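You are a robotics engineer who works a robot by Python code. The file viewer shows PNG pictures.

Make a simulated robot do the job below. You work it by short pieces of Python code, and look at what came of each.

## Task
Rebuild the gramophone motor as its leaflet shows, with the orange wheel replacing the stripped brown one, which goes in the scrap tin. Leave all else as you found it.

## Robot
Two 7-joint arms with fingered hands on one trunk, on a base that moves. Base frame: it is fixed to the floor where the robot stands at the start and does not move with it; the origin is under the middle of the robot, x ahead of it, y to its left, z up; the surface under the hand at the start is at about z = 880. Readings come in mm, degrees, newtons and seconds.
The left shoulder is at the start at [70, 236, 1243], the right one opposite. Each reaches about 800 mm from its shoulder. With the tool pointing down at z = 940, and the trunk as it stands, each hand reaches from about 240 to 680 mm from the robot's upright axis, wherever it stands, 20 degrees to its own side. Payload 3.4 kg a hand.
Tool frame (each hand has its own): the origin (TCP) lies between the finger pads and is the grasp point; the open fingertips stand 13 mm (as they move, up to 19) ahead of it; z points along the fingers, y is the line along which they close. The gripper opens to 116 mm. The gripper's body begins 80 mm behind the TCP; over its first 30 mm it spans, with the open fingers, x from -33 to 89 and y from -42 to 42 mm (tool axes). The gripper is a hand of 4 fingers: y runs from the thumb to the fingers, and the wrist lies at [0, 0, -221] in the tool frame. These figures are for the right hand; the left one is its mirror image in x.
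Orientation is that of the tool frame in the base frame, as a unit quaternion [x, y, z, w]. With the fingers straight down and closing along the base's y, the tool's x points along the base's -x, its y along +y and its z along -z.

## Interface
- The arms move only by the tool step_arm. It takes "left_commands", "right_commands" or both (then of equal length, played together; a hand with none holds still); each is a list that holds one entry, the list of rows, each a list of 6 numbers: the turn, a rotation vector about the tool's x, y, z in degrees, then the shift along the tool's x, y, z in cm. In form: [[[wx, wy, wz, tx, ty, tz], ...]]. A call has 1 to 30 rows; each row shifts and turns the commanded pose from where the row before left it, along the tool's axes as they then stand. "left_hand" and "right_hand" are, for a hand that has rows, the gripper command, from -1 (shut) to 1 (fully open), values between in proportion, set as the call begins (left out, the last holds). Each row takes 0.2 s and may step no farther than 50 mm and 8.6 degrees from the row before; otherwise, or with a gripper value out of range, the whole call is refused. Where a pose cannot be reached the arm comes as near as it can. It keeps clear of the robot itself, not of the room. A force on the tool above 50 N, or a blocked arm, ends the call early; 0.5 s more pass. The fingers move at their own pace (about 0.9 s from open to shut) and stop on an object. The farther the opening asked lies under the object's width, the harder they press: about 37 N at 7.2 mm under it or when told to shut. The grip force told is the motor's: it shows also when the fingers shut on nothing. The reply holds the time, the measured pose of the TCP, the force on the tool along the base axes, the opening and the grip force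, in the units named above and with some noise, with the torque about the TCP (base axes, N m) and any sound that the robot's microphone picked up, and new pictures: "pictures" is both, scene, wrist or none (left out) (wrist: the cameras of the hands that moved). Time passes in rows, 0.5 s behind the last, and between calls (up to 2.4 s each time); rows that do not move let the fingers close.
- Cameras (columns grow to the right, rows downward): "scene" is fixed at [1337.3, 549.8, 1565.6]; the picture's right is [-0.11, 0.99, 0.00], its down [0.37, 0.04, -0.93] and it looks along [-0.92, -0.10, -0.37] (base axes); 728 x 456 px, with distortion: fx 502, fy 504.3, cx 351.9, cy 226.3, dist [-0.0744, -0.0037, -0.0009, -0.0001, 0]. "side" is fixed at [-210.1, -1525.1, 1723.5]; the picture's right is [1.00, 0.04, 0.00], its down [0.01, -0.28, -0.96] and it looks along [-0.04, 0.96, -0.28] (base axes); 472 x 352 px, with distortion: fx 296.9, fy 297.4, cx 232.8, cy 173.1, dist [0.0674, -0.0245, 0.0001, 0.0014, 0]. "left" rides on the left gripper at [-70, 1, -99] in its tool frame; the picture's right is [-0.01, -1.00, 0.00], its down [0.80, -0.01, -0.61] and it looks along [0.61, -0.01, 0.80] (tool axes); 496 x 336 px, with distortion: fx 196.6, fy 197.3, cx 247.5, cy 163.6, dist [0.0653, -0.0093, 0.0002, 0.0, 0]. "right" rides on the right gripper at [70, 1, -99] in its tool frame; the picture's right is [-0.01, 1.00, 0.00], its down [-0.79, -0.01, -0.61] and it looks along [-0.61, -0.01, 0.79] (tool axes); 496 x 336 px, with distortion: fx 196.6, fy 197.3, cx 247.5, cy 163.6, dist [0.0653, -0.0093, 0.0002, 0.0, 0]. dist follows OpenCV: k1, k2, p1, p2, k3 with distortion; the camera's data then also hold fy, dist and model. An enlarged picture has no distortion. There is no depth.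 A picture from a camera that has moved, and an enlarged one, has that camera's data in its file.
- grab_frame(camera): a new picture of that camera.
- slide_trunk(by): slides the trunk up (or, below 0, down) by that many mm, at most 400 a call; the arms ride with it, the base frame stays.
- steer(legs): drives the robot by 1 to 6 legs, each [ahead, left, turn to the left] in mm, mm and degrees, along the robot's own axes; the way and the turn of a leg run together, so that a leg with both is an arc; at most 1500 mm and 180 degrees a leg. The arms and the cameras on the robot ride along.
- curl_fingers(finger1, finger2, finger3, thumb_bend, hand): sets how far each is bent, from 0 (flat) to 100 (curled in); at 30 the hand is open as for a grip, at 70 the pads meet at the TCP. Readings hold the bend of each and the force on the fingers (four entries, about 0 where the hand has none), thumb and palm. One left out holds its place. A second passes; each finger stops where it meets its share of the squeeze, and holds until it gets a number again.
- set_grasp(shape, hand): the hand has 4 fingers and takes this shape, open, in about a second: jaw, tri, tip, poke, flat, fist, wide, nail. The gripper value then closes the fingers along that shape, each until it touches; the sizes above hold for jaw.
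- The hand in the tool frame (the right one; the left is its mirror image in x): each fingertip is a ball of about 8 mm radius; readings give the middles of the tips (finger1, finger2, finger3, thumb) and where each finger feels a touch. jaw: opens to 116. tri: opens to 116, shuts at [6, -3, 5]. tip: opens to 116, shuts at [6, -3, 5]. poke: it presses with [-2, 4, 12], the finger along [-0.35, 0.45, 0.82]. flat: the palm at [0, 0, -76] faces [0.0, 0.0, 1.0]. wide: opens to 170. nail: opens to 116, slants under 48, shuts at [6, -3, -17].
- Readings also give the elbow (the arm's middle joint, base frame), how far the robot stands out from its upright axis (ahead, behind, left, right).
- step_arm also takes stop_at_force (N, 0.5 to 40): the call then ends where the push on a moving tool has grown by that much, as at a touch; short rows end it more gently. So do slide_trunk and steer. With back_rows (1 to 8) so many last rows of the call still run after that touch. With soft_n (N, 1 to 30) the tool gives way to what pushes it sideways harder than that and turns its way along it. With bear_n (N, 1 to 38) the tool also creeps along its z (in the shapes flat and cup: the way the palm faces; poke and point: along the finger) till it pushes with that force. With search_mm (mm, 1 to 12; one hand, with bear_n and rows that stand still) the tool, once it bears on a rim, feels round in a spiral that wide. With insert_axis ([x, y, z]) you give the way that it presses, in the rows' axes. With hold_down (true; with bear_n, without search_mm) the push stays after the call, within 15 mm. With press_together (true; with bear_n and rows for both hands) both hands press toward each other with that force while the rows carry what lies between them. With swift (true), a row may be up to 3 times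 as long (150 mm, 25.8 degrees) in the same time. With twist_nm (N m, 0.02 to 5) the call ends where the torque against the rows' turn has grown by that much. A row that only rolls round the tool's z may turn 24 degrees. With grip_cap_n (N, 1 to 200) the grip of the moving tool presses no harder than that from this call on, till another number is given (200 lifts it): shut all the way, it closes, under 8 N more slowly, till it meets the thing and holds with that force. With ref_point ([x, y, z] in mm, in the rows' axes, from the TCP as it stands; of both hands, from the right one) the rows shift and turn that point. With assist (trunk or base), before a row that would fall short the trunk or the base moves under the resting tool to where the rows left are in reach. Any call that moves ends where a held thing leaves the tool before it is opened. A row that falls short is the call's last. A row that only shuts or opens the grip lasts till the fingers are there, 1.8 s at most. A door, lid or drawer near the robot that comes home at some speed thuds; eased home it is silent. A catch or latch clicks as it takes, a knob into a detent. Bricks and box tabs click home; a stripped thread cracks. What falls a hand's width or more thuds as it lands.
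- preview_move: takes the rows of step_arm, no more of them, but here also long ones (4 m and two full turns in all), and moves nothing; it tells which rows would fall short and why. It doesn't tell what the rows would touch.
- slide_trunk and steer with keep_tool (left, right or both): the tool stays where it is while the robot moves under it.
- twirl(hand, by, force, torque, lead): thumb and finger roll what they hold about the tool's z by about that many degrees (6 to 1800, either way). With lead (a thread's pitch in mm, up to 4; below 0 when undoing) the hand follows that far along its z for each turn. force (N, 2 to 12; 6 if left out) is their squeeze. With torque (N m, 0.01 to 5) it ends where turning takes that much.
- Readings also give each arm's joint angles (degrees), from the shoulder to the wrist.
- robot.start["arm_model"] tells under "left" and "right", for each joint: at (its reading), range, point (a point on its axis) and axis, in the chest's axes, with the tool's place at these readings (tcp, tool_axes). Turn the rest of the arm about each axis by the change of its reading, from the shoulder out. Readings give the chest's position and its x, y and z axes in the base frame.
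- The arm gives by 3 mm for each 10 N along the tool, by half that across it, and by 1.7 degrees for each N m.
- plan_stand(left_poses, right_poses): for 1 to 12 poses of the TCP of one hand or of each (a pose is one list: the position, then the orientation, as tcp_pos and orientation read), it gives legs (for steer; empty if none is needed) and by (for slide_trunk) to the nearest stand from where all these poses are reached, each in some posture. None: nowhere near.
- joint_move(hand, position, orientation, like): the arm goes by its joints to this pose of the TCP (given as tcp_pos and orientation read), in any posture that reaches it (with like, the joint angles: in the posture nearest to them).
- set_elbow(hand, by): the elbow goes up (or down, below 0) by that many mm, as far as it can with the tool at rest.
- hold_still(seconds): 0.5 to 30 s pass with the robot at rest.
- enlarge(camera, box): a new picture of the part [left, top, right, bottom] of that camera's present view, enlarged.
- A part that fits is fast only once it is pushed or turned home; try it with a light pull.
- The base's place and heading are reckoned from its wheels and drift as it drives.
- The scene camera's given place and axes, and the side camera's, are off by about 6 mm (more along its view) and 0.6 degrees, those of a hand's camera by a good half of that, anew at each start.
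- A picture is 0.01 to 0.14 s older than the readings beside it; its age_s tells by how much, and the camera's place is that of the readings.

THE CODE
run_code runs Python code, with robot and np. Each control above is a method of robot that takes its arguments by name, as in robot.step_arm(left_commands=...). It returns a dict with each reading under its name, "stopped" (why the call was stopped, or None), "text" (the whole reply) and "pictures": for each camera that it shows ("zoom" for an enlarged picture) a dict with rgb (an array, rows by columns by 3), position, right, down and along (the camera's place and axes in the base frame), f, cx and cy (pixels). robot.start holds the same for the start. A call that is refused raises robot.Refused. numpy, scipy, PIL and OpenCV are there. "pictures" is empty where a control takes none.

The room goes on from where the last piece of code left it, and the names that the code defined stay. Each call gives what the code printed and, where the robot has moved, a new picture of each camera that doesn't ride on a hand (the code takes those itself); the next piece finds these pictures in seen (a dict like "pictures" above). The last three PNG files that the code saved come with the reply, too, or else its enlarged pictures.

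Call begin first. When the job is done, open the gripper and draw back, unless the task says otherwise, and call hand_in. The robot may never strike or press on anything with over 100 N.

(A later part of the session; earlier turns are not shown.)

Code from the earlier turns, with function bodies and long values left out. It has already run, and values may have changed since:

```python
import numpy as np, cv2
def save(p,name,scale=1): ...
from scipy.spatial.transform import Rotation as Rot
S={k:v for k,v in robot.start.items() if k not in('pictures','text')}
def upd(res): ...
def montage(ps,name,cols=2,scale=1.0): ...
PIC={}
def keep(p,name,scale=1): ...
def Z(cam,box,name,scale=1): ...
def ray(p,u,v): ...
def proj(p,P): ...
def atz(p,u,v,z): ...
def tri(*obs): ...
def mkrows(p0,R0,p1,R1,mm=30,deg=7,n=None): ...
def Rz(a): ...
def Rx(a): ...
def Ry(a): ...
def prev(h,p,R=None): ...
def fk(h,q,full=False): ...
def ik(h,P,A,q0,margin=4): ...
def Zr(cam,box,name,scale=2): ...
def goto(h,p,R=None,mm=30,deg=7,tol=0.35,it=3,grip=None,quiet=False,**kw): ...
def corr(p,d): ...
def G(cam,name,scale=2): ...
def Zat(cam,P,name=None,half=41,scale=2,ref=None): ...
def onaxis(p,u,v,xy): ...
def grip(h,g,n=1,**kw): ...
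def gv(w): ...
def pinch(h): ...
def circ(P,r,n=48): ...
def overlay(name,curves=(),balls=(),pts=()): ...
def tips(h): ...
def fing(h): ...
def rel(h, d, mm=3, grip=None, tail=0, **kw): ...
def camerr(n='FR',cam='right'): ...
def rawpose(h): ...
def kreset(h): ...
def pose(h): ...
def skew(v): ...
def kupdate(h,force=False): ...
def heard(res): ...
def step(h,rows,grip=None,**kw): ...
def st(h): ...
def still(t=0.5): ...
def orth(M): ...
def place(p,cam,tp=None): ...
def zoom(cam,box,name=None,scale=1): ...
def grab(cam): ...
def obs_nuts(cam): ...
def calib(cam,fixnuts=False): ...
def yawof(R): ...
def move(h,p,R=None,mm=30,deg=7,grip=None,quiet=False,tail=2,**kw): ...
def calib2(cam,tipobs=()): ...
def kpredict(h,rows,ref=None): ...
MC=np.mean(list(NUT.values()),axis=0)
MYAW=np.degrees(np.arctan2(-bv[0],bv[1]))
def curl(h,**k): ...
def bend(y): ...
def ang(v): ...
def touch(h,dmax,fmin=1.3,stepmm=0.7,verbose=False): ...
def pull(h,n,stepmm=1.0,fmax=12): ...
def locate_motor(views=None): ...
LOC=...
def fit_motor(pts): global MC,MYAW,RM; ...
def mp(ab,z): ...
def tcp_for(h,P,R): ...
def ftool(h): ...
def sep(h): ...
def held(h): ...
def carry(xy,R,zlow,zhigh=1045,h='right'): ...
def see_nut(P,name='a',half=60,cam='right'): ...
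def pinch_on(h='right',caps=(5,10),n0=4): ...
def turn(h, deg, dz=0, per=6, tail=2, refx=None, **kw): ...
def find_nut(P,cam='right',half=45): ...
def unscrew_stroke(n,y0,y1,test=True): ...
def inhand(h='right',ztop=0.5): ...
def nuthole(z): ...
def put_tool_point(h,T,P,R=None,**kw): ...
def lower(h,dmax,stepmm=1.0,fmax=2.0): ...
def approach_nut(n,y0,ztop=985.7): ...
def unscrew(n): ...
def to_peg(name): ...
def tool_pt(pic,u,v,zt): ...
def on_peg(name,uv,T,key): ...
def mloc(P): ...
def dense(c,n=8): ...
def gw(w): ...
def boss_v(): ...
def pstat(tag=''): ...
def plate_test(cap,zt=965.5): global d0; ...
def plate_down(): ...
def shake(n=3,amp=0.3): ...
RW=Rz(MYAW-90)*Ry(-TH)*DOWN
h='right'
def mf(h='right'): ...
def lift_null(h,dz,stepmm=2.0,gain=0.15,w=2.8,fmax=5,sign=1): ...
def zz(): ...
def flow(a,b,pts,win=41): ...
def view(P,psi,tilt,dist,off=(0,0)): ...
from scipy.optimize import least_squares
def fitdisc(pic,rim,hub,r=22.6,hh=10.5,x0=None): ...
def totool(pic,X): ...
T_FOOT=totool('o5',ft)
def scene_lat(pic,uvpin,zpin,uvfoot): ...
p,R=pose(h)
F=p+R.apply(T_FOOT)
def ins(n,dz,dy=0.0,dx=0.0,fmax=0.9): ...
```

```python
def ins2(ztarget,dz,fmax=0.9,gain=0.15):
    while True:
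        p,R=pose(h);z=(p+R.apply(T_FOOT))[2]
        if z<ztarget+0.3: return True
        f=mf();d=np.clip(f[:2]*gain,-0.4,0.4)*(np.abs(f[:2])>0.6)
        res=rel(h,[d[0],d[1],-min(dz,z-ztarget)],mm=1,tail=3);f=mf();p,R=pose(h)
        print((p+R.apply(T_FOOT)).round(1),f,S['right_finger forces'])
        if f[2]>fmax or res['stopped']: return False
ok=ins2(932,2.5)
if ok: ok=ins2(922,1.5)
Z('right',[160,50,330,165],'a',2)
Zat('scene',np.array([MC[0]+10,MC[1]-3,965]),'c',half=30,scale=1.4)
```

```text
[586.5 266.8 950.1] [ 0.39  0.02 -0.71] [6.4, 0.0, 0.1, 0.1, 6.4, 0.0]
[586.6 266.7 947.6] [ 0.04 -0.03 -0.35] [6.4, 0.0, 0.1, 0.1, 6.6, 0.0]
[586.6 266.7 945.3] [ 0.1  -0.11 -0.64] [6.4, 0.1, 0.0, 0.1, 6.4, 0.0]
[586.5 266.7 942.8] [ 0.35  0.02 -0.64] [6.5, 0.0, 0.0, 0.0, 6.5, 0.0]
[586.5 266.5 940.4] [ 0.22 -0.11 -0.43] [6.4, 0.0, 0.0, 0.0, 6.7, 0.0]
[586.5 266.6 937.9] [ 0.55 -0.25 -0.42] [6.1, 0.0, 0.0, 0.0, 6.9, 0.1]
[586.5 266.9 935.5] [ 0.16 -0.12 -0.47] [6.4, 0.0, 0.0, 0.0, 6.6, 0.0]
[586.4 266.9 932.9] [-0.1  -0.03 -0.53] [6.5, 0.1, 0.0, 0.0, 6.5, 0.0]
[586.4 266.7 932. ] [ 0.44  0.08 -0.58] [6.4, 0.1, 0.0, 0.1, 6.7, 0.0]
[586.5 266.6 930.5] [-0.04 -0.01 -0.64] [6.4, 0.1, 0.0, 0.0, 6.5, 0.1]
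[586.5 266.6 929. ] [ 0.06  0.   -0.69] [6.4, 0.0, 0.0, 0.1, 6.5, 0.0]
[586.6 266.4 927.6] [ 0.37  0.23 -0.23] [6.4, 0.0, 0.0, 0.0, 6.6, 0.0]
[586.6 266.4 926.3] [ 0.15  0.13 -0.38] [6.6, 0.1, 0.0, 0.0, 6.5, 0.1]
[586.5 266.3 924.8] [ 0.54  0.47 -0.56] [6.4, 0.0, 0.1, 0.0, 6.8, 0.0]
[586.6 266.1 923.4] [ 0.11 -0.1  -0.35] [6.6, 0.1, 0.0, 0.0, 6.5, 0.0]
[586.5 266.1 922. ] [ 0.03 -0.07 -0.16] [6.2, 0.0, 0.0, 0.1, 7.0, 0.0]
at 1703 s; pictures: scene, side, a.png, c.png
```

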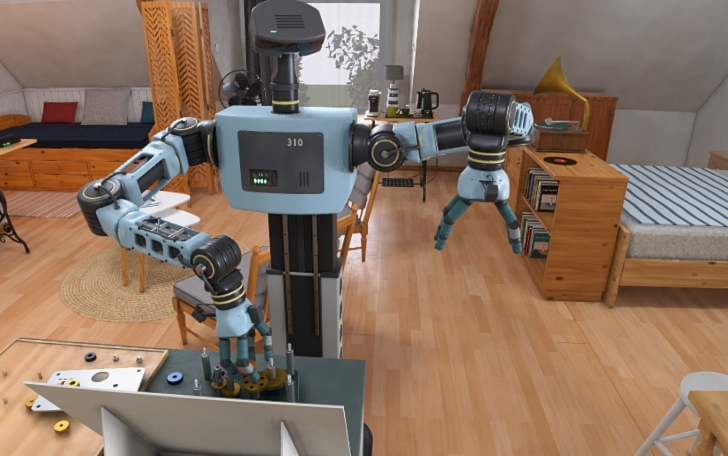

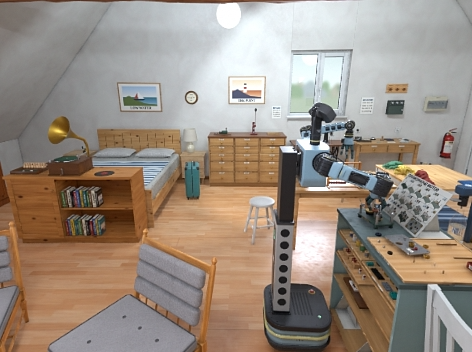

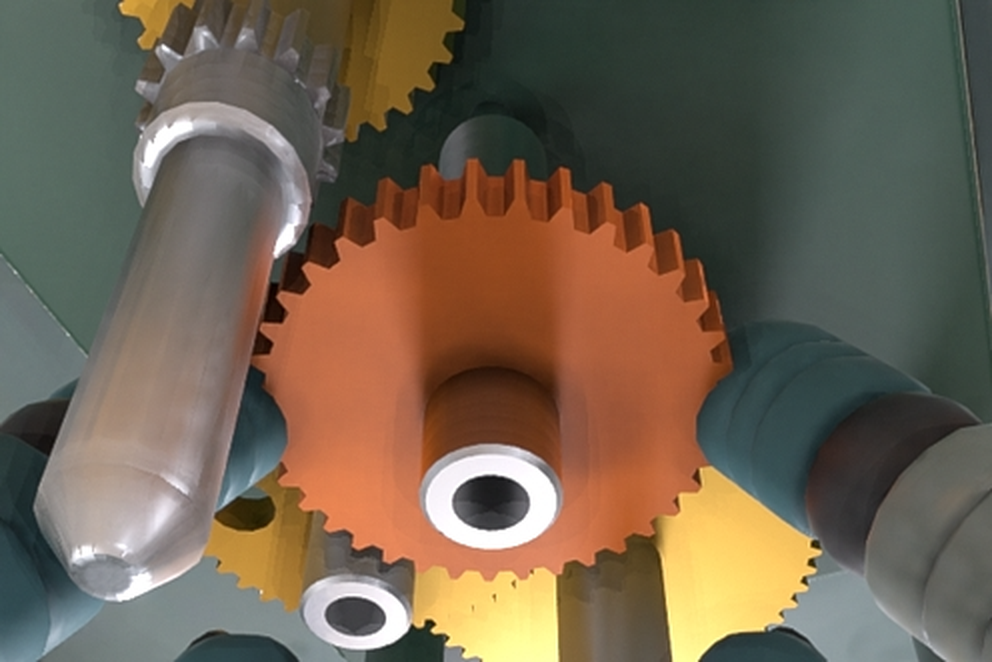

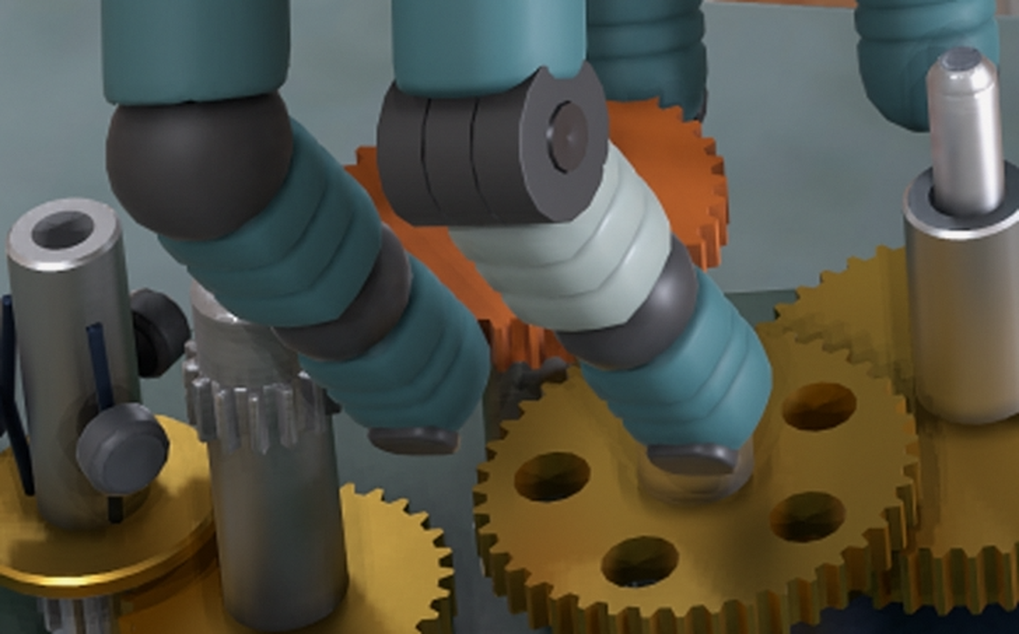

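```python
ok=ins2(909.5,1.0,fmax=1.2)
Z('right',[160,50,330,165],'a',2)
Zat('scene',np.array([MC[0]+10,MC[1]-3,965]),'c',half=30,scale=1.4)
```

```text
[586.4 266.2 920.9] [ 0.14 -0.32 -0.32] [6.5, 0.1, 0.1, 0.1, 6.6, 0.0]
[586.4 266.2 919.9] [ 0.67 -0.39 -0.14] [6.1, 0.1, 0.1, 0.1, 7.0, 0.0]
[586.3 266.3 918.7] [ 1.27 -0.33 -0.38] [5.9, 0.0, 0.1, 0.1, 7.4, 0.0]
[586.5 266.3 917.7] [ 0.44  0.28 -0.56] [6.6, 0.0, 0.0, 0.0, 6.8, 0.0]
[586.5 266.4 916.8] [-0.01 -0.13 -0.64] [6.6, 0.0, 0.1, 0.1, 6.6, 0.0]
[586.5 266.3 915.9] [ 0.01 -0.28 -0.28] [6.5, 0.0, 0.0, 0.0, 6.8, 0.1]
[586.6 266.3 914.9] [ 0.3  -0.2  -0.17] [6.6, 0.1, 0.0, 0.0, 6.7, 0.1]
[586.5 266.4 913.9] [ 0.7  -0.66 -0.25] [5.9, 0.0, 0.0, 0.1, 7.4, 0.0]
[586.6 266.2 913. ] [ 0.47 -1.07 -0.28] [6.4, 0.0, 0.0, 0.0, 6.9, 0.0]
[586.4 265.9 912.1] [ 0.56 -0.23 -0.47] [6.3, 0.0, 0.0, 0.0, 7.0, 0.1]
[586.3 265.9 911.1] [-0.01 -0.14  0.19] [6.7, 0.1, 0.0, 0.0, 6.7, 0.1]
[586.3 266.  910.1] [0.17 0.65 2.76] [7.2, 0.0, 0.0, 0.0, 7.0, 0.1]
at 1715 s; pictures: scene, side, a.png, c.png
```

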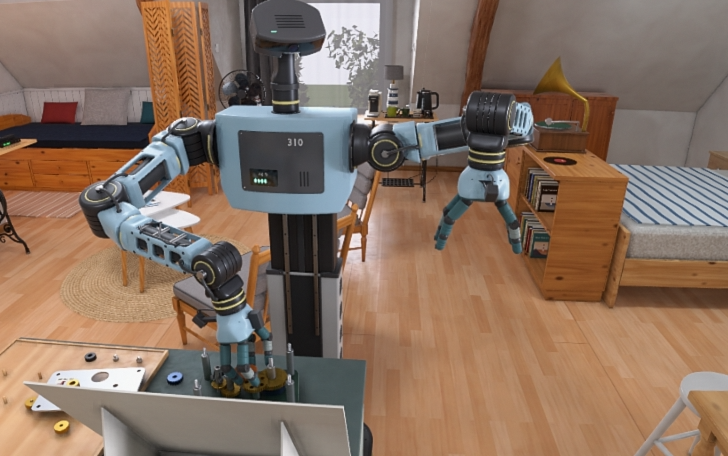

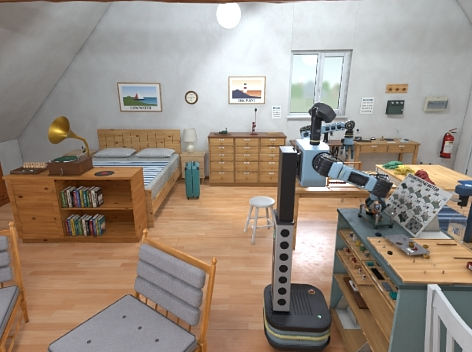

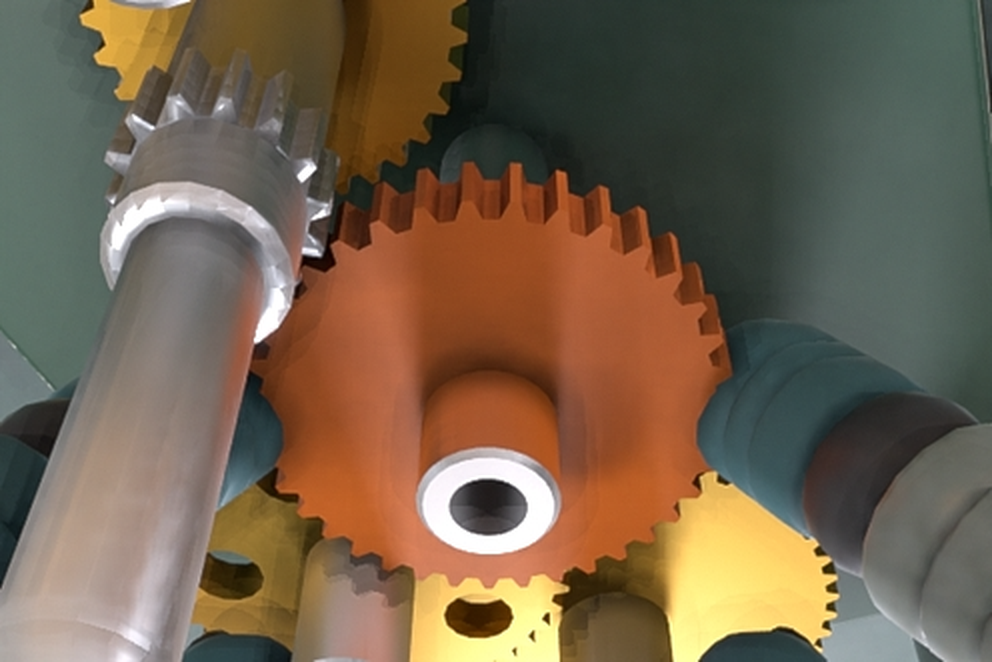

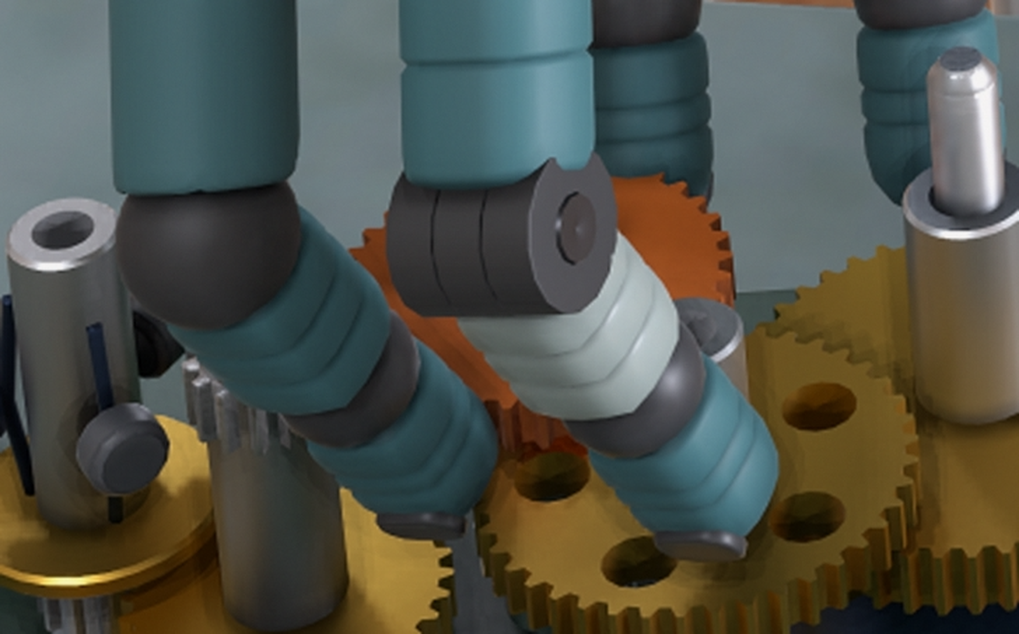

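```python
rel(h,[0,0,0.5],tail=2)
grip(h,gv(52),4);print(st(h),fing(h))
rel(h,[0,0,20],mm=3,tail=2,stop_at_force=3);print(st(h))
rel(h,[0,0,60],mm=6,tail=2);print(st(h))
Zat('scene',np.array([MC[0]+10,MC[1],975]),'c',half=41,scale=1.4)
p0,R0=pose(h)
pw,Rw=PIC['w2']['tool']
move(h,[pw[0],pw[1],1050],Rw,mm=20,tail=0,quiet=True,grip=1)
move(h,pw,Rw,mm=10,tail=4)
Zat('right',mp([-5,-3],948),'w4',half=55,scale=2)
```

```text
right p=[589.86 282.94 961.29] (raw-[ 0.24 -0.74 -0.19]) ypr=[ 80.28 -13.95   0.02] F=[0.06, 0.32, 0.5] M=[0.01, -0.03, -0.02] w=51.9 gf=0.1 ff=[0.0, 0.0, 0.1, 0.0, 0.0, 0.1] tips=[[18.8, 34.0, 4.3], [-19.3, 34.4, 4.9], [-18.6, -33.3, 4.1], [18.8, -34.3, 4.7]]
right p=[589.85 282.94 981.32] (raw-[-0.05 -0.04  0.18]) ypr=[ 80.28 -13.95   0.02] F=[0.41, 0.01, 0.11] M=[0.01, -0.02, 0.0] w=51.9 gf=0.1
right p=[ 589.48  282.61 1040.99] (raw-[-0.68 -0.61 -0.69]) ypr=[ 80.29 -13.99  -0.01] F=[0.31, -0.05, 0.54] M=[0.01, -0.02, 0.0] w=51.9 gf=0.1
right p=[ 516.32  252.81 1001.47] (raw-[-0.52  0.89 -0.67]) ypr=[ 12.24 -12.03   0.05] F=[0.4, 0.05, 0.07] M=[-0.01, 0.0, 0.03] w=115.1 gf=0.0
at 1726 s; pictures: scene, side, c.png, w4.png
```

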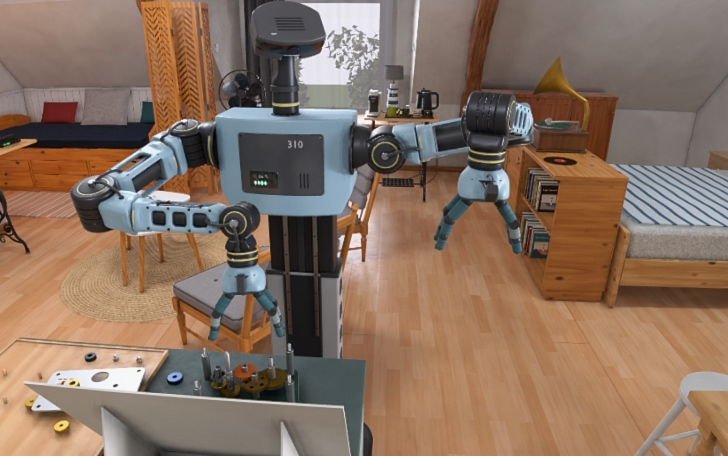

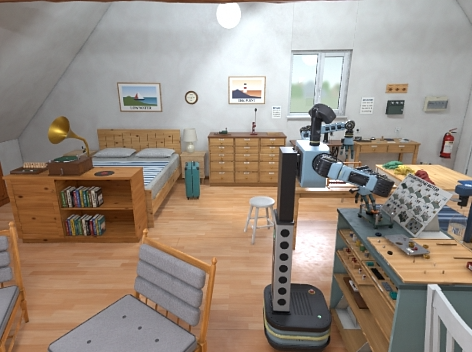

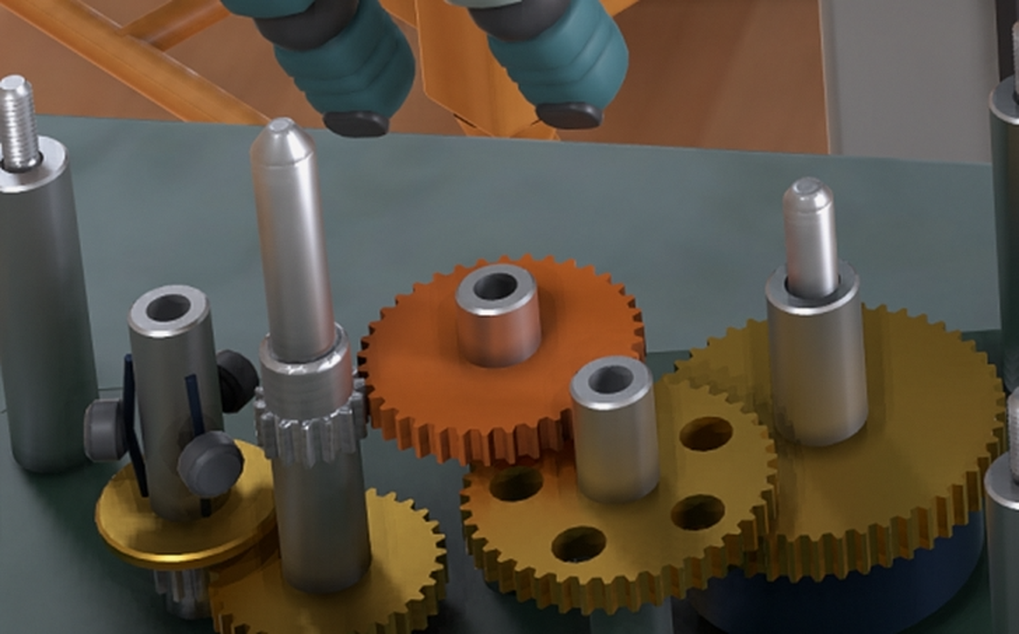

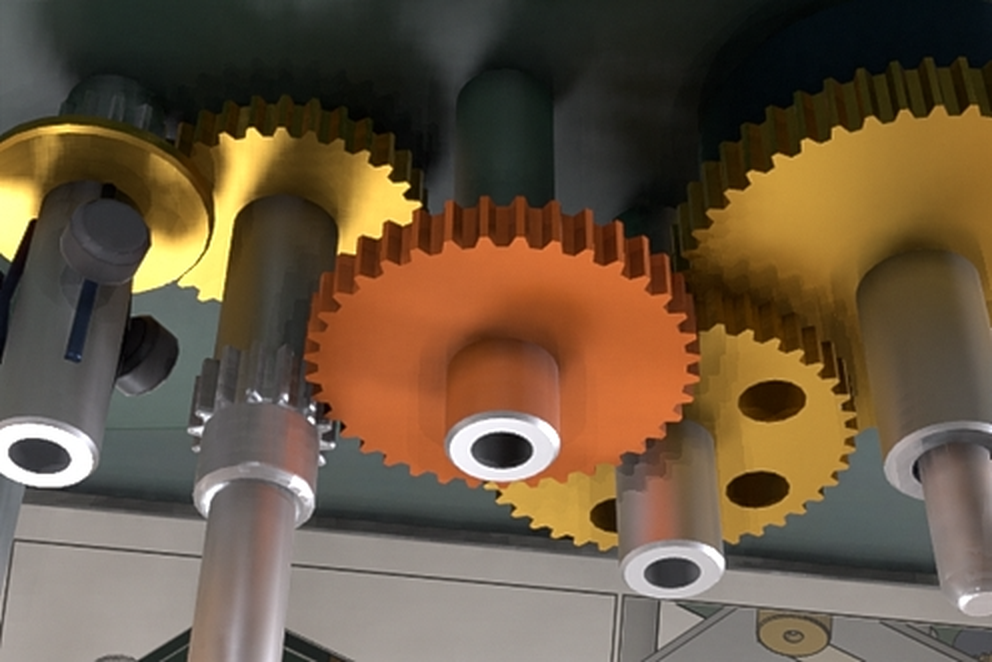

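```python
p0,R0=pose(h)
move(h,[p0[0],p0[1],1050],R0,mm=15,tail=0,quiet=True)
move(h,[632.6,-52.6,1040],RW,mm=25,tail=0,quiet=True,grip=gv(48))
move(h,[632.6,-52.6,945.3],RW,mm=10,tail=4)
step(h,[[0]*6]*2)
G('right','a',2)
# plate pose from the two windows, the arbor hole and the boss
print(fing(h))
```

```text
right p=[631.72 -52.76 944.63] (raw-[-0.62 -0.04 -0.43]) ypr=[-77.69 -20.58   0.06] F=[0.14, -0.14, -0.48] M=[0.0, -0.01, 0.01] w=48.1 gf=0.0
ff=[0.0, 0.1, 0.0, 0.0, 0.1, 0.1] tips=[[19.5, 32.0, 4.1], [-19.4, 31.8, 3.9], [-18.9, -31.7, 5.0], [19.3, -31.7, 4.6]]
at 1735 s; pictures: scene, side, a.png
```

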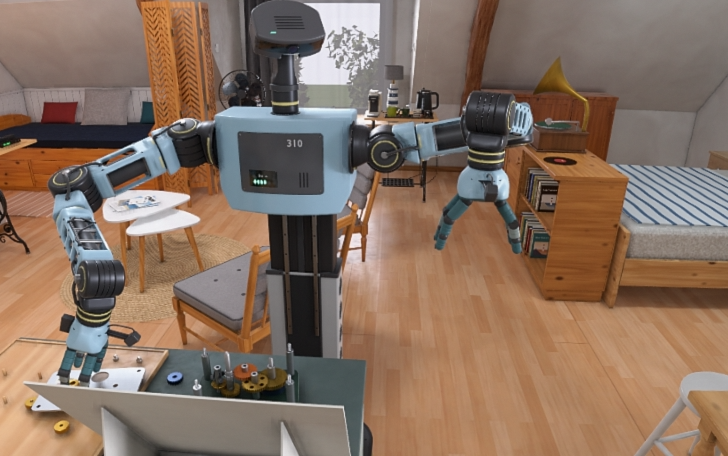

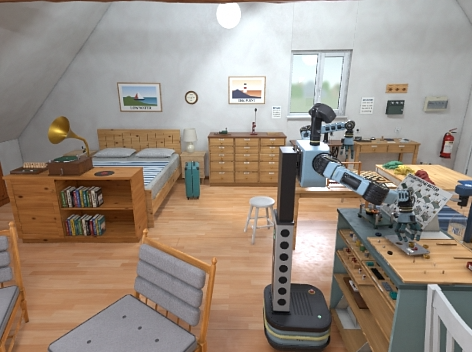

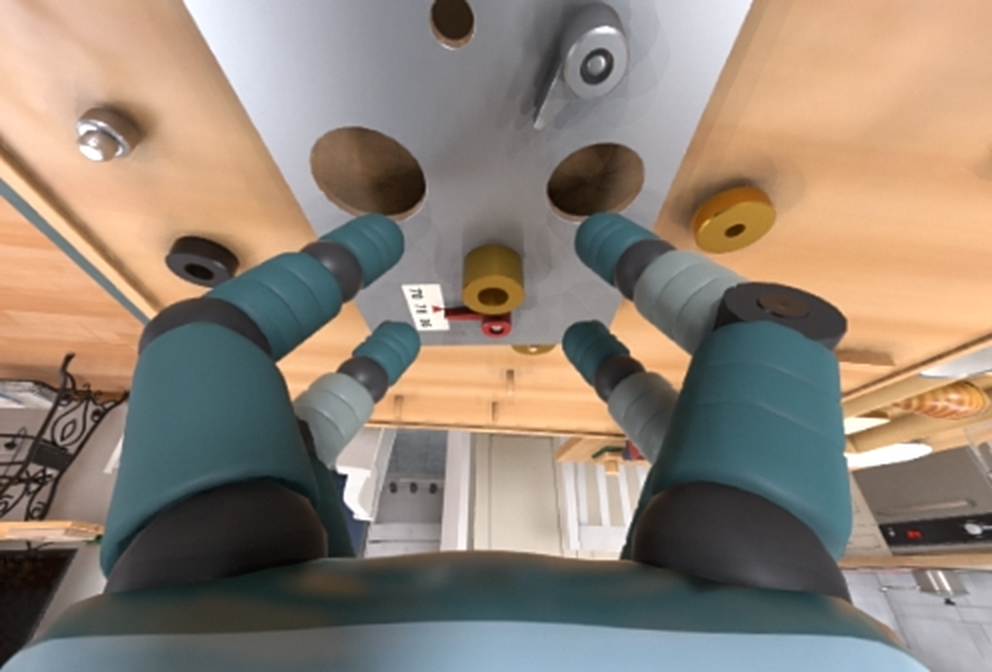

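```python
rel(h,[0,0,-22],mm=3,tail=3,stop_at_force=3);print(st(h))
f=lower(h,pose(h)[0][2]-915.2,1.5,fmax=1.2)
a=G('right','a',2)
print('vs release',flow(PIC['plpark']['rgb'],a['rgb'],[(308,72),(221,46),(245,180)],21).round(2).tolist())
for cap,n in ((5,5),(10,3),(14,3),(20,3)):
    grip(h,-1,n,grip_cap_n=cap);print(cap,st(h),S['right_finger forces'])
print(fing(h),S.get('right_touch'))
b=G('right','pl3',2)
print('vs open',flow(a['rgb'],b['rgb'],[(308,72),(221,46),(245,180)],21).round(2).tolist())
PLPICK=pose(h)
```

```text
right p=[631.8  -52.74 923.15] (raw-[0.1  0.04 0.75]) ypr=[-77.69 -20.58   0.07] F=[0.3, 0.31, 0.03] M=[0.01, 0.01, 0.02] w=48.1 gf=0.0
(np.float64(921.5), [-0.1, 0.3, -0.2])
(np.float64(919.9), [-0.1, 0.2, -0.1])
(np.float64(918.5), [0.0, -0.1, -0.2])
(np.float64(917.1), [0.1, 0.0, 0.1])
(np.float64(915.6), [0.1, -0.4, 2.9])
vs release [[-0.07000000029802322, 1.4299999475479126], [-1.149999976158142, 1.2799999713897705], [-0.4300000071525574, 0.6200000047683716]]
5 right p=[632.71 -53.12 915.6 ] (raw-[-0.31  0.62  0.8 ]) ypr=[-77.7  -20.61   0.11] F=[-0.32, -0.19, 3.72] M=[-0.06, 0.11, 0.07] w=31.1 gf=5.1 [3.8, 4.0, 4.6, 0.1, 4.7, 0.0]
10 right p=[632.7  -53.12 915.6 ] (raw-[-0.3   0.62  0.5 ]) ypr=[-77.62 -20.62   0.08] F=[-0.47, 0.26, 3.02] M=[-0.04, 0.02, 0.08] w=31.0 gf=10.1 [8.5, 9.1, 7.7, 0.0, 10.2, 0.0]
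14 right p=[632.67 -53.05 915.56] (raw-[-0.37  0.65  0.44]) ypr=[-77.58 -20.66   0.1 ] F=[-0.24, 0.48, 2.6] M=[-0.05, -0.02, 0.09] w=31.6 gf=13.6 [12.0, 13.1, 10.8, 0.1, 14.0, 0.0]
20 right p=[632.67 -53.05 915.56] (raw-[-0.37  0.65  0.44]) ypr=[-77.58 -20.66   0.1 ] F=[-0.74, 0.91, 2.18] M=[-0.11, -0.02, 0.01] w=31.3 gf=19.6 [17.5, 18.2, 16.6, 0.0, 18.9, 0.0]
ff=[17.5, 18.2, 16.6, 0.0, 18.9, 0.0] tips=[[18.9, 22.6, 3.9], [-19.3, 14.5, 4.3], [-18.6, -15.4, 4.7], [18.3, -25.7, 3.6]] [[19.3, 17.1, 3.6], [-19.6, 11.2, 5.1], [-20.1, -12.2, 4.9], [19.2, -20.9, 3.7]]
vs open [[-0.2199999988079071, 2.190000057220459], [-0.10000000149011612, 1.7999999523162842], [-0.3700000047683716, 0.9700000286102295]]
at 1746 s; pictures: scene, side, a.png, pl3.png
```

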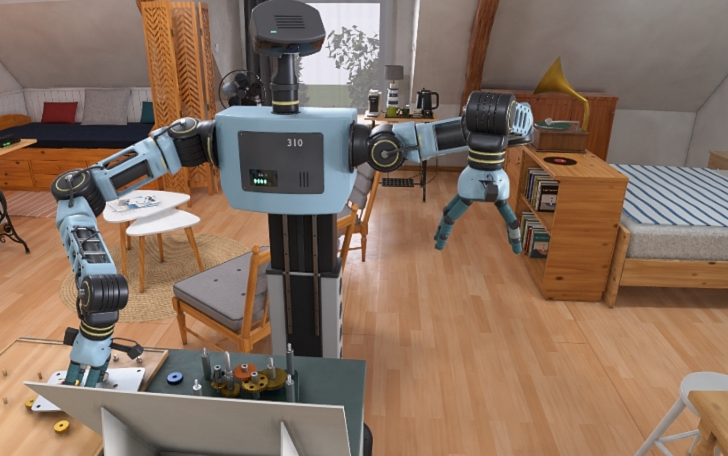

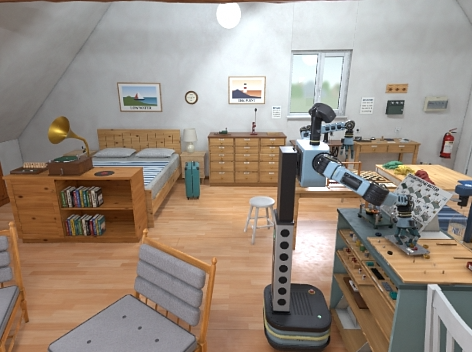

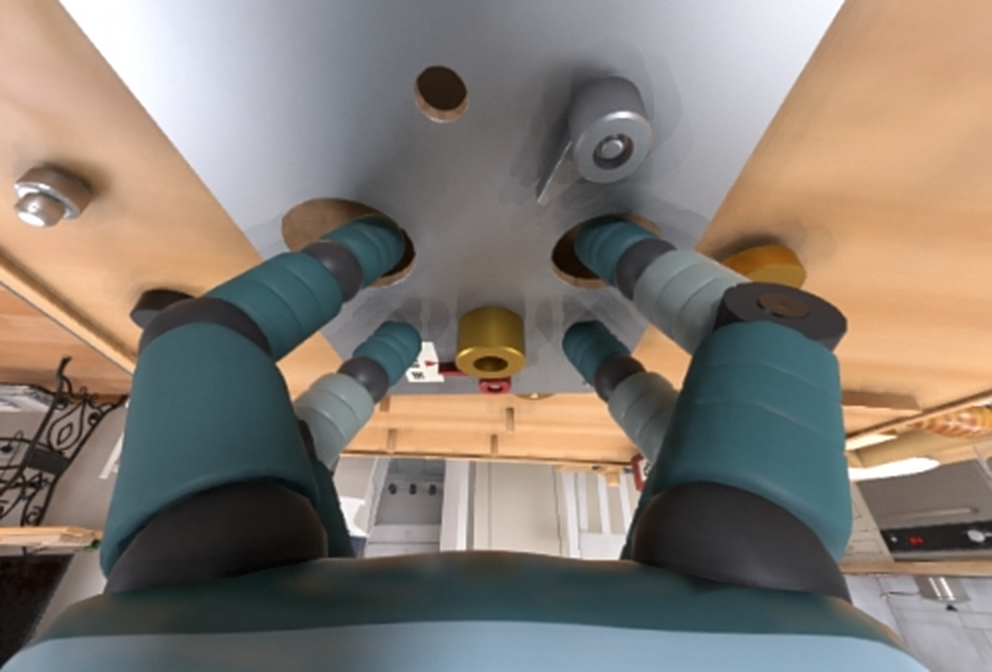

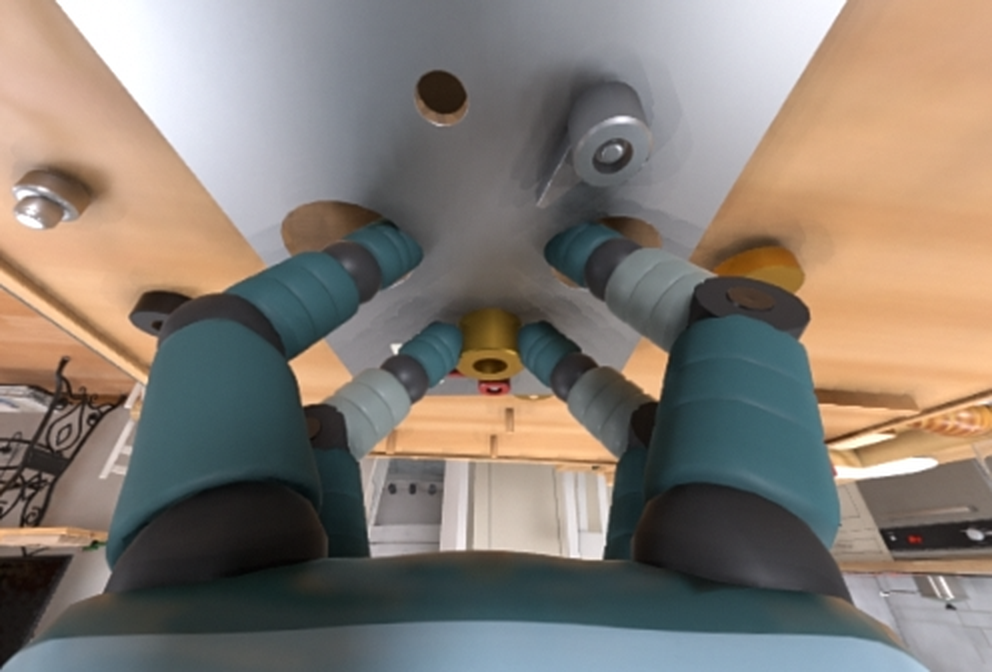

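```python
Z('right',[150,10,350,143],'plz0',2)
pull(h,5,1.2,fmax=8)
rel(h,[0,0,20],mm=3,tail=3);still(2);print(st(h),fing(h))
b=G('right','pl4',2)
print('vs closed',flow(PIC['pl3']['rgb'],b['rgb'],[(306,76),(221,48),(245,180)],21).round(2).tolist())
Z('right',[150,10,350,143],'plz1',2)
```

```text
916.8 916.8 [0.02, 0.46, -1.3] 31.2 14.0
917.8 917.0 [-0.35, -0.15, -2.77] 31.4 19.9
919.0 917.7 [0.23, 0.0, -2.85] 31.4 20.1
920.0 917.9 [0.26, 0.19, -2.97] 31.4 20.4
921.4 921.9 [-0.29, -0.09, -2.81] 31.4 20.0
right p=[632.1  -52.93 941.41] (raw-[-0.8   0.43 -0.01]) ypr=[-77.61 -20.66   0.12] F=[-0.03, -0.02, -2.87] M=[-0.01, 0.0, -0.01] w=31.4 gf=19.9 ff=[20.6, 15.8, 16.6, 0.0, 19.2, 0.1] tips=[[18.9, 22.6, 3.9], [-19.0, 16.0, 4.3], [-18.9, -15.5, 4.3], [19.5, -26.4, 4.6]]
vs closed [[-1.5099999904632568, 1.4199999570846558], [-1.8600000143051147, 0.4300000071525574], [-0.5199999809265137, -0.25]]
at 1757 s; pictures: scene, side, plz0.png, pl4.png, plz1.png
```

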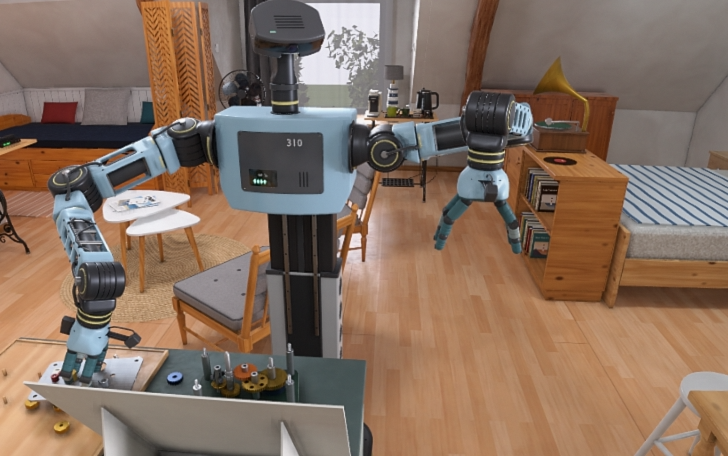

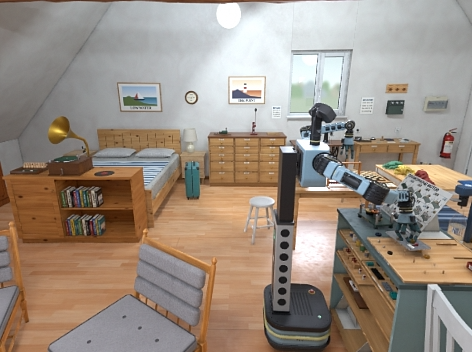

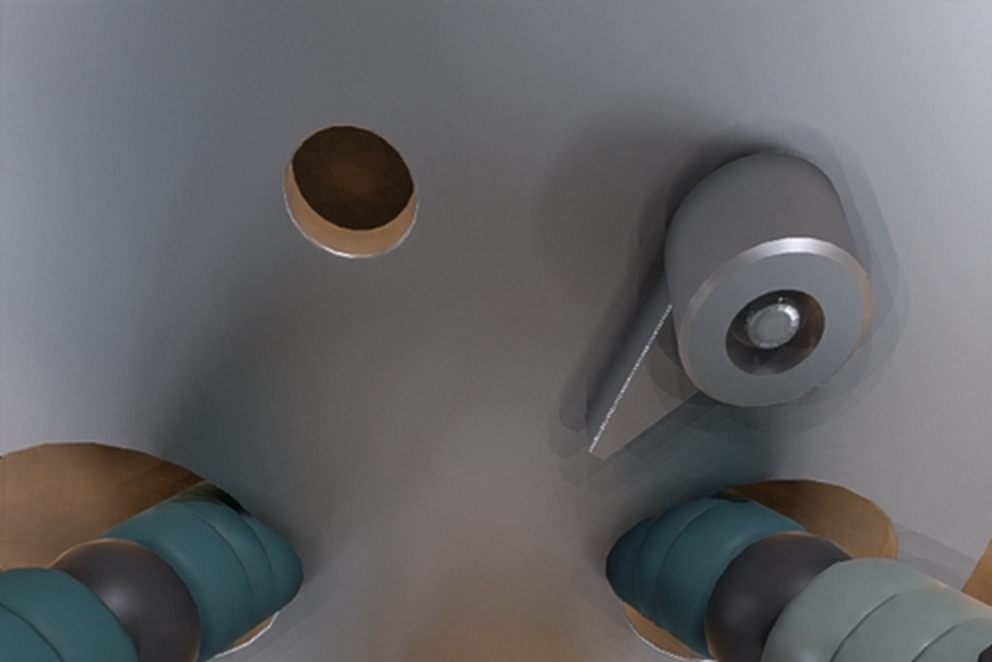

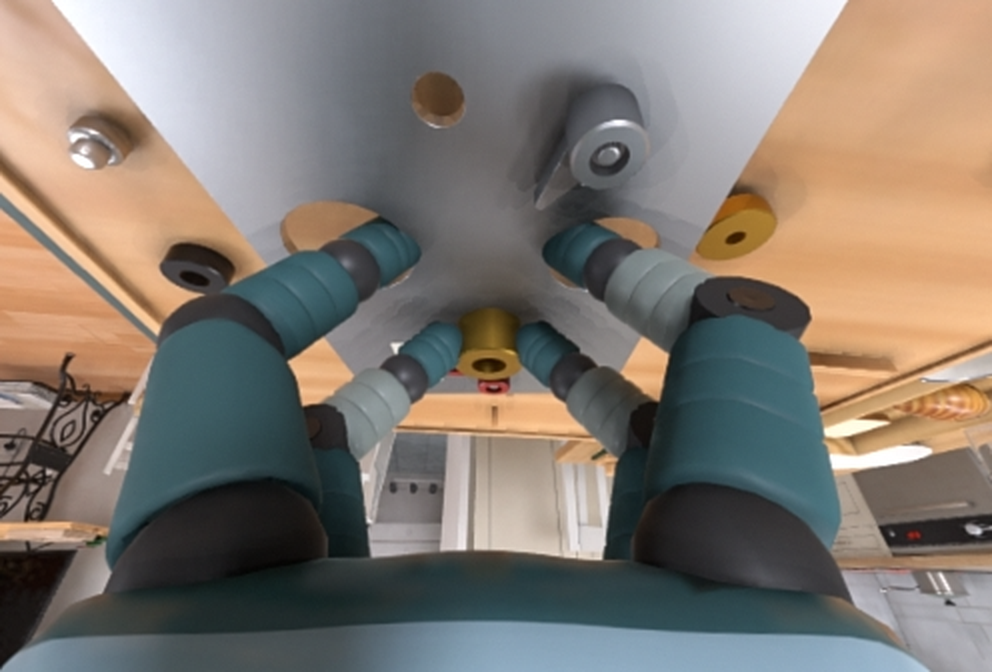

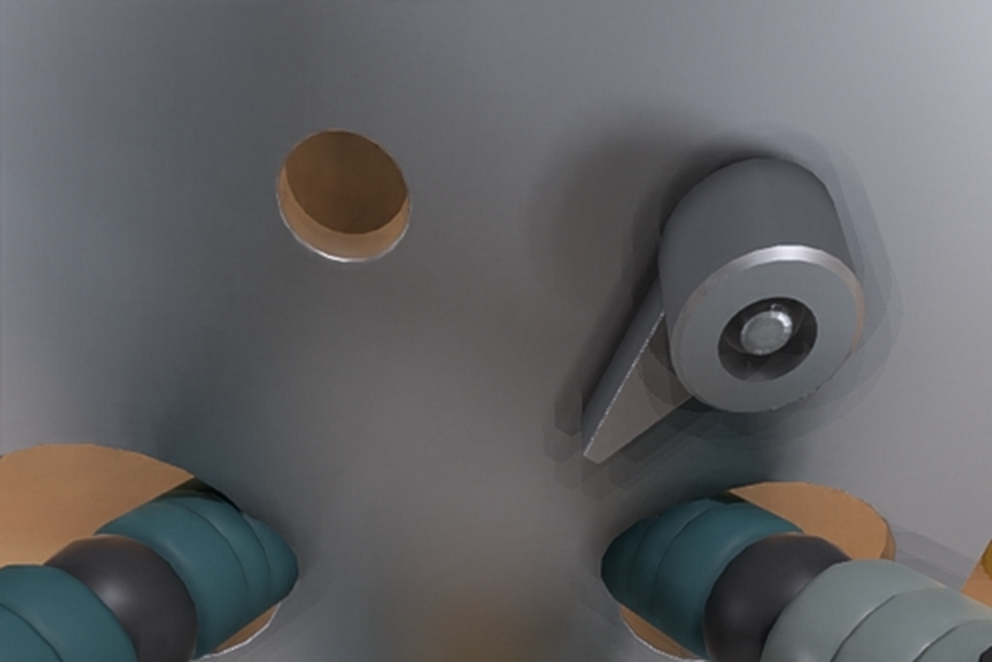

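```python
res=move(h,[632,-52,1042],RW,mm=6,tail=0,quiet=True);assert not res['stopped']
res=move(h,[599.0,262.0,1042],RW,mm=8,tail=2,quiet=True);assert not res['stopped']
res=move(h,[599.0,262.0,1030],RW,mm=3,tail=4)
step(h,[[0]*6]*2);print(st(h),fing(h))
b=G('right','pl5',2)
print('vs before',flow(PIC['pl4']['rgb'],b['rgb'],[(304,77),(245,180)],21).round(2).tolist())
Zat('scene',np.array([MC[0]+20,MC[1],985]),'ps1',half=70,scale=1.4)
```

```text
[pose filter: reading is off by [2.35 3.13 1.  ] [ 0.11 -0.06 -0.38] -> reset]
right p=[ 598.73  262.25 1030.24] (raw-[-0.33  0.35 -0.44]) ypr=[-77.57 -20.43   0.09] F=[-0.04, -0.14, -2.75] M=[-0.02, 0.01, 0.02] w=31.2 gf=20.4
right p=[ 598.73  262.25 1030.24] (raw-[-0.33  0.45 -0.34]) ypr=[-77.57 -20.43   0.09] F=[-0.28, -0.07, -2.65] M=[-0.03, 0.03, 0.0] w=31.2 gf=20.1 ff=[20.7, 16.0, 15.5, 0.0, 19.8, 0.1] tips=[[18.9, 22.6, 3.9], [-19.0, 16.0, 4.3], [-18.9, -15.5, 4.3], [18.9, -25.6, 4.7]]
vs before [[-0.8700000047683716, 1.6699999570846558], [-0.09000000357627869, 0.029999999329447746]]
at 1773 s; pictures: scene, side, pl5.png, ps1.png
```

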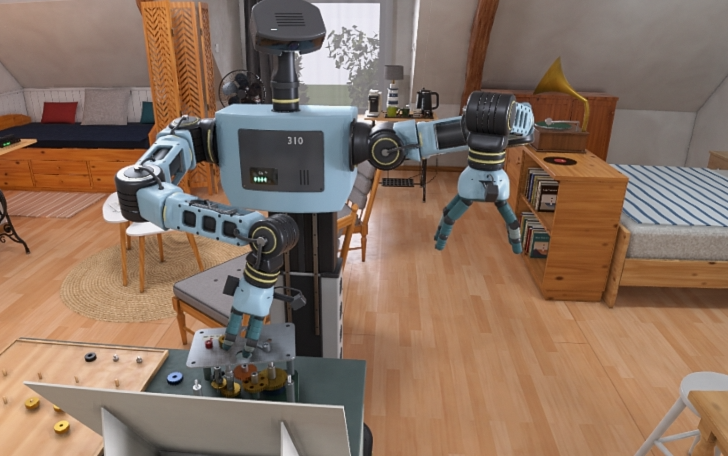

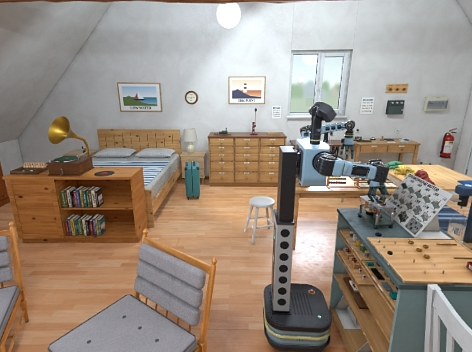

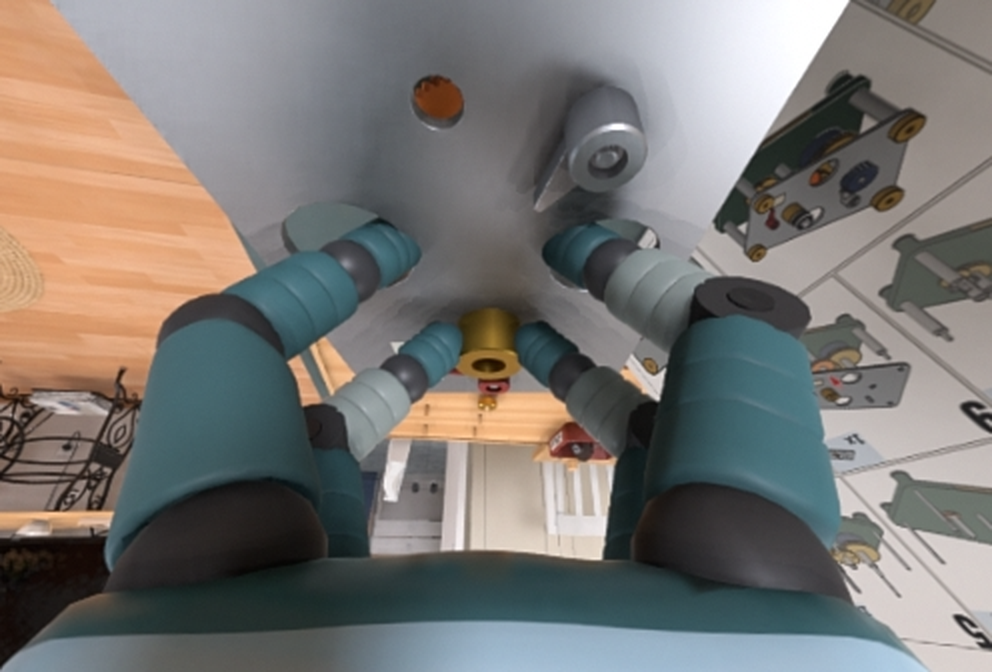

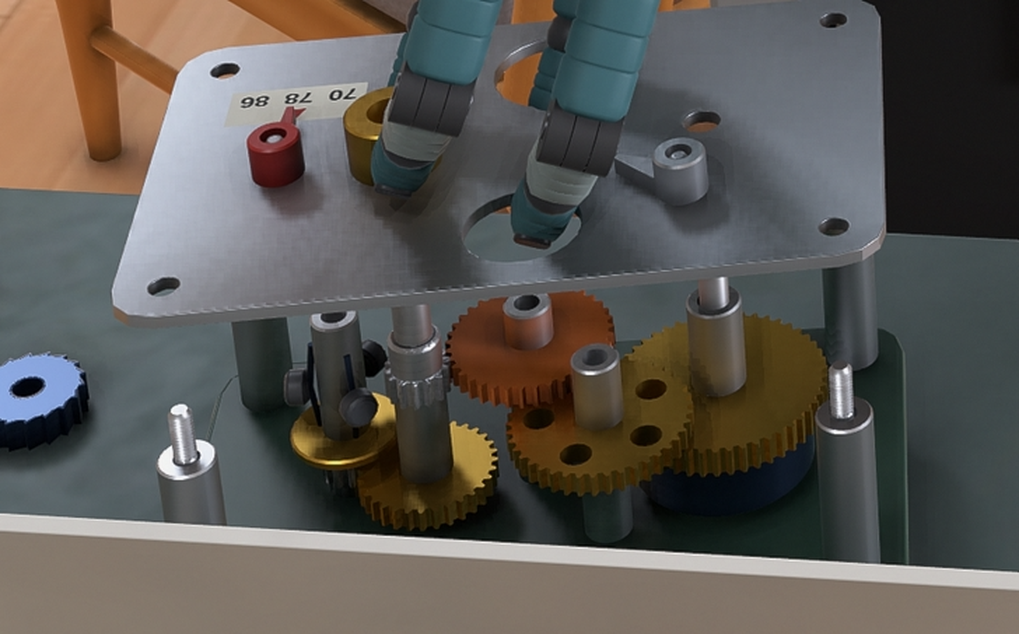

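```python
Zat('scene',np.array([MC[0]+20,MC[1],985]),'sref',half=65,scale=1.4)
kn=[(mp(LOC['FR'],983),(221,175)),(mp(LOC['FL'],983),(867,135)),(mp(LOC['BR'],983),(155,418)),(mp(LOC['BL'],983),(862,370)),
    (mp([3,-31.3],1008.5),(391,201)),(mp([-4.1,47.6],986),(724,239)),(mp([-7,-2.9],956.5),(530,339)),(mp([-7.1,-53.3],968),(319,315)),(mp([17,17.2],968),(601,360))]
def corr(p,x):
    q=dict(p);Rr=Rot.from_rotvec(np.radians(x[:3]))
    q['position']=np.array(p['position'])+x[3:6]
    for k in('right','down','along'): q[k]=Rr.apply(p[k])
    return q
def res_(x):
    q=corr(PIC['sref'],x);return np.r_[np.concatenate([proj(q,P)-uv for P,uv in kn]),x[:3]/0.6*2,x[3:]/8*2]
s=least_squares(res_,np.zeros(6));SC=s.x;print(SC,np.round(s.fun[:18],1))
def platefit(sname,sobs,wname=None,wobs=(),z0=1020):
    q=corr(PIC[sname],SC)
    def W(x,L): return mp([0,0],0)+Rz(MYAW).apply(np.array([x[0],x[1],0]))+np.array([0,0,x[2]])+(Rz(MYAW+x[5])*Rot.from_rotvec(np.radians([x[3],x[4],0]))).apply(L)
    def r(x):
        o=[(proj(q,W(x,L))-uv)/1.5 for L,uv in sobs]+[(proj(wname,W(x,L))-uv)/2.0 for L,uv in wobs]
        return np.concatenate(o)
    s=least_squares(r,[0,0,z0,0,0,0]);x=s.x
    print('plate a,b,ztop,roll(a),pitch(b),yaw',x.round(2),'res',np.round(s.fun,1))
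    for n,L in (('spindle',[3,-31.3,-4]),('arbor',[-4.1,47.6,-4]),*[(n,[*LOC[n],-4]) for n in('FR','FL','BR','BL')]):
        P=W(x,L);print('  ',n,(mloc(P)-L[:2]).round(1),round(P[2],1))
    return x
PL={n:[*LOC[n],0] for n in('FR','FL','BR','BL')};PL['arb']=[-4.1,47.6,0];PL['boss']=[3,-31.3,15.7];PL['pawl']=[27.2,43.6,12];PL['lev']=[4.2,-60.6,12]
x=platefit('ps1',[(PL['FR'],(224,71)),(PL['FL'],(833,20)),(PL['BR'],(163,286)),(PL['BL'],(833,227)),(PL['arb'],(701,121))],
   'pl5',[(PL['arb'],(437,102)),(PL['boss'],(488,364)),(PL['pawl'],(607,160))])
```

```text
[ 0.15  0.03 -0.16  0.84 -0.04  0.45] [ 0.7  0.4 -0.6  0.9 -1.1  1.3  1.3  1.4  0.  -1.5 -0.5 -1.8 -0.8  0.7  2.4  0.3 -1.5 -1.8]
plate a,b,ztop,roll(a),pitch(b),yaw [  -1.27   -0.37 1022.44    1.24   -0.61    0.7 ] res [ 0.2 -0.3  0.   0.2 -0.3  0.1  0.3 -0.3 -0.5  0.  -0.3 -0.   0.2 -0.6  0.3 -0.1]
   spindle [-0.8 -0.2] 1017.8
   arbor [-1.8 -0.4] 1019.4
   FR [-0.2 -0.8] 1016.1
   FL [-2.2 -0.9] 1019.7
   BR [-0.2  0.3] 1017.2
   BL [-2.2  0.3] 1020.7
at 1773 s; pictures: sref.png
```

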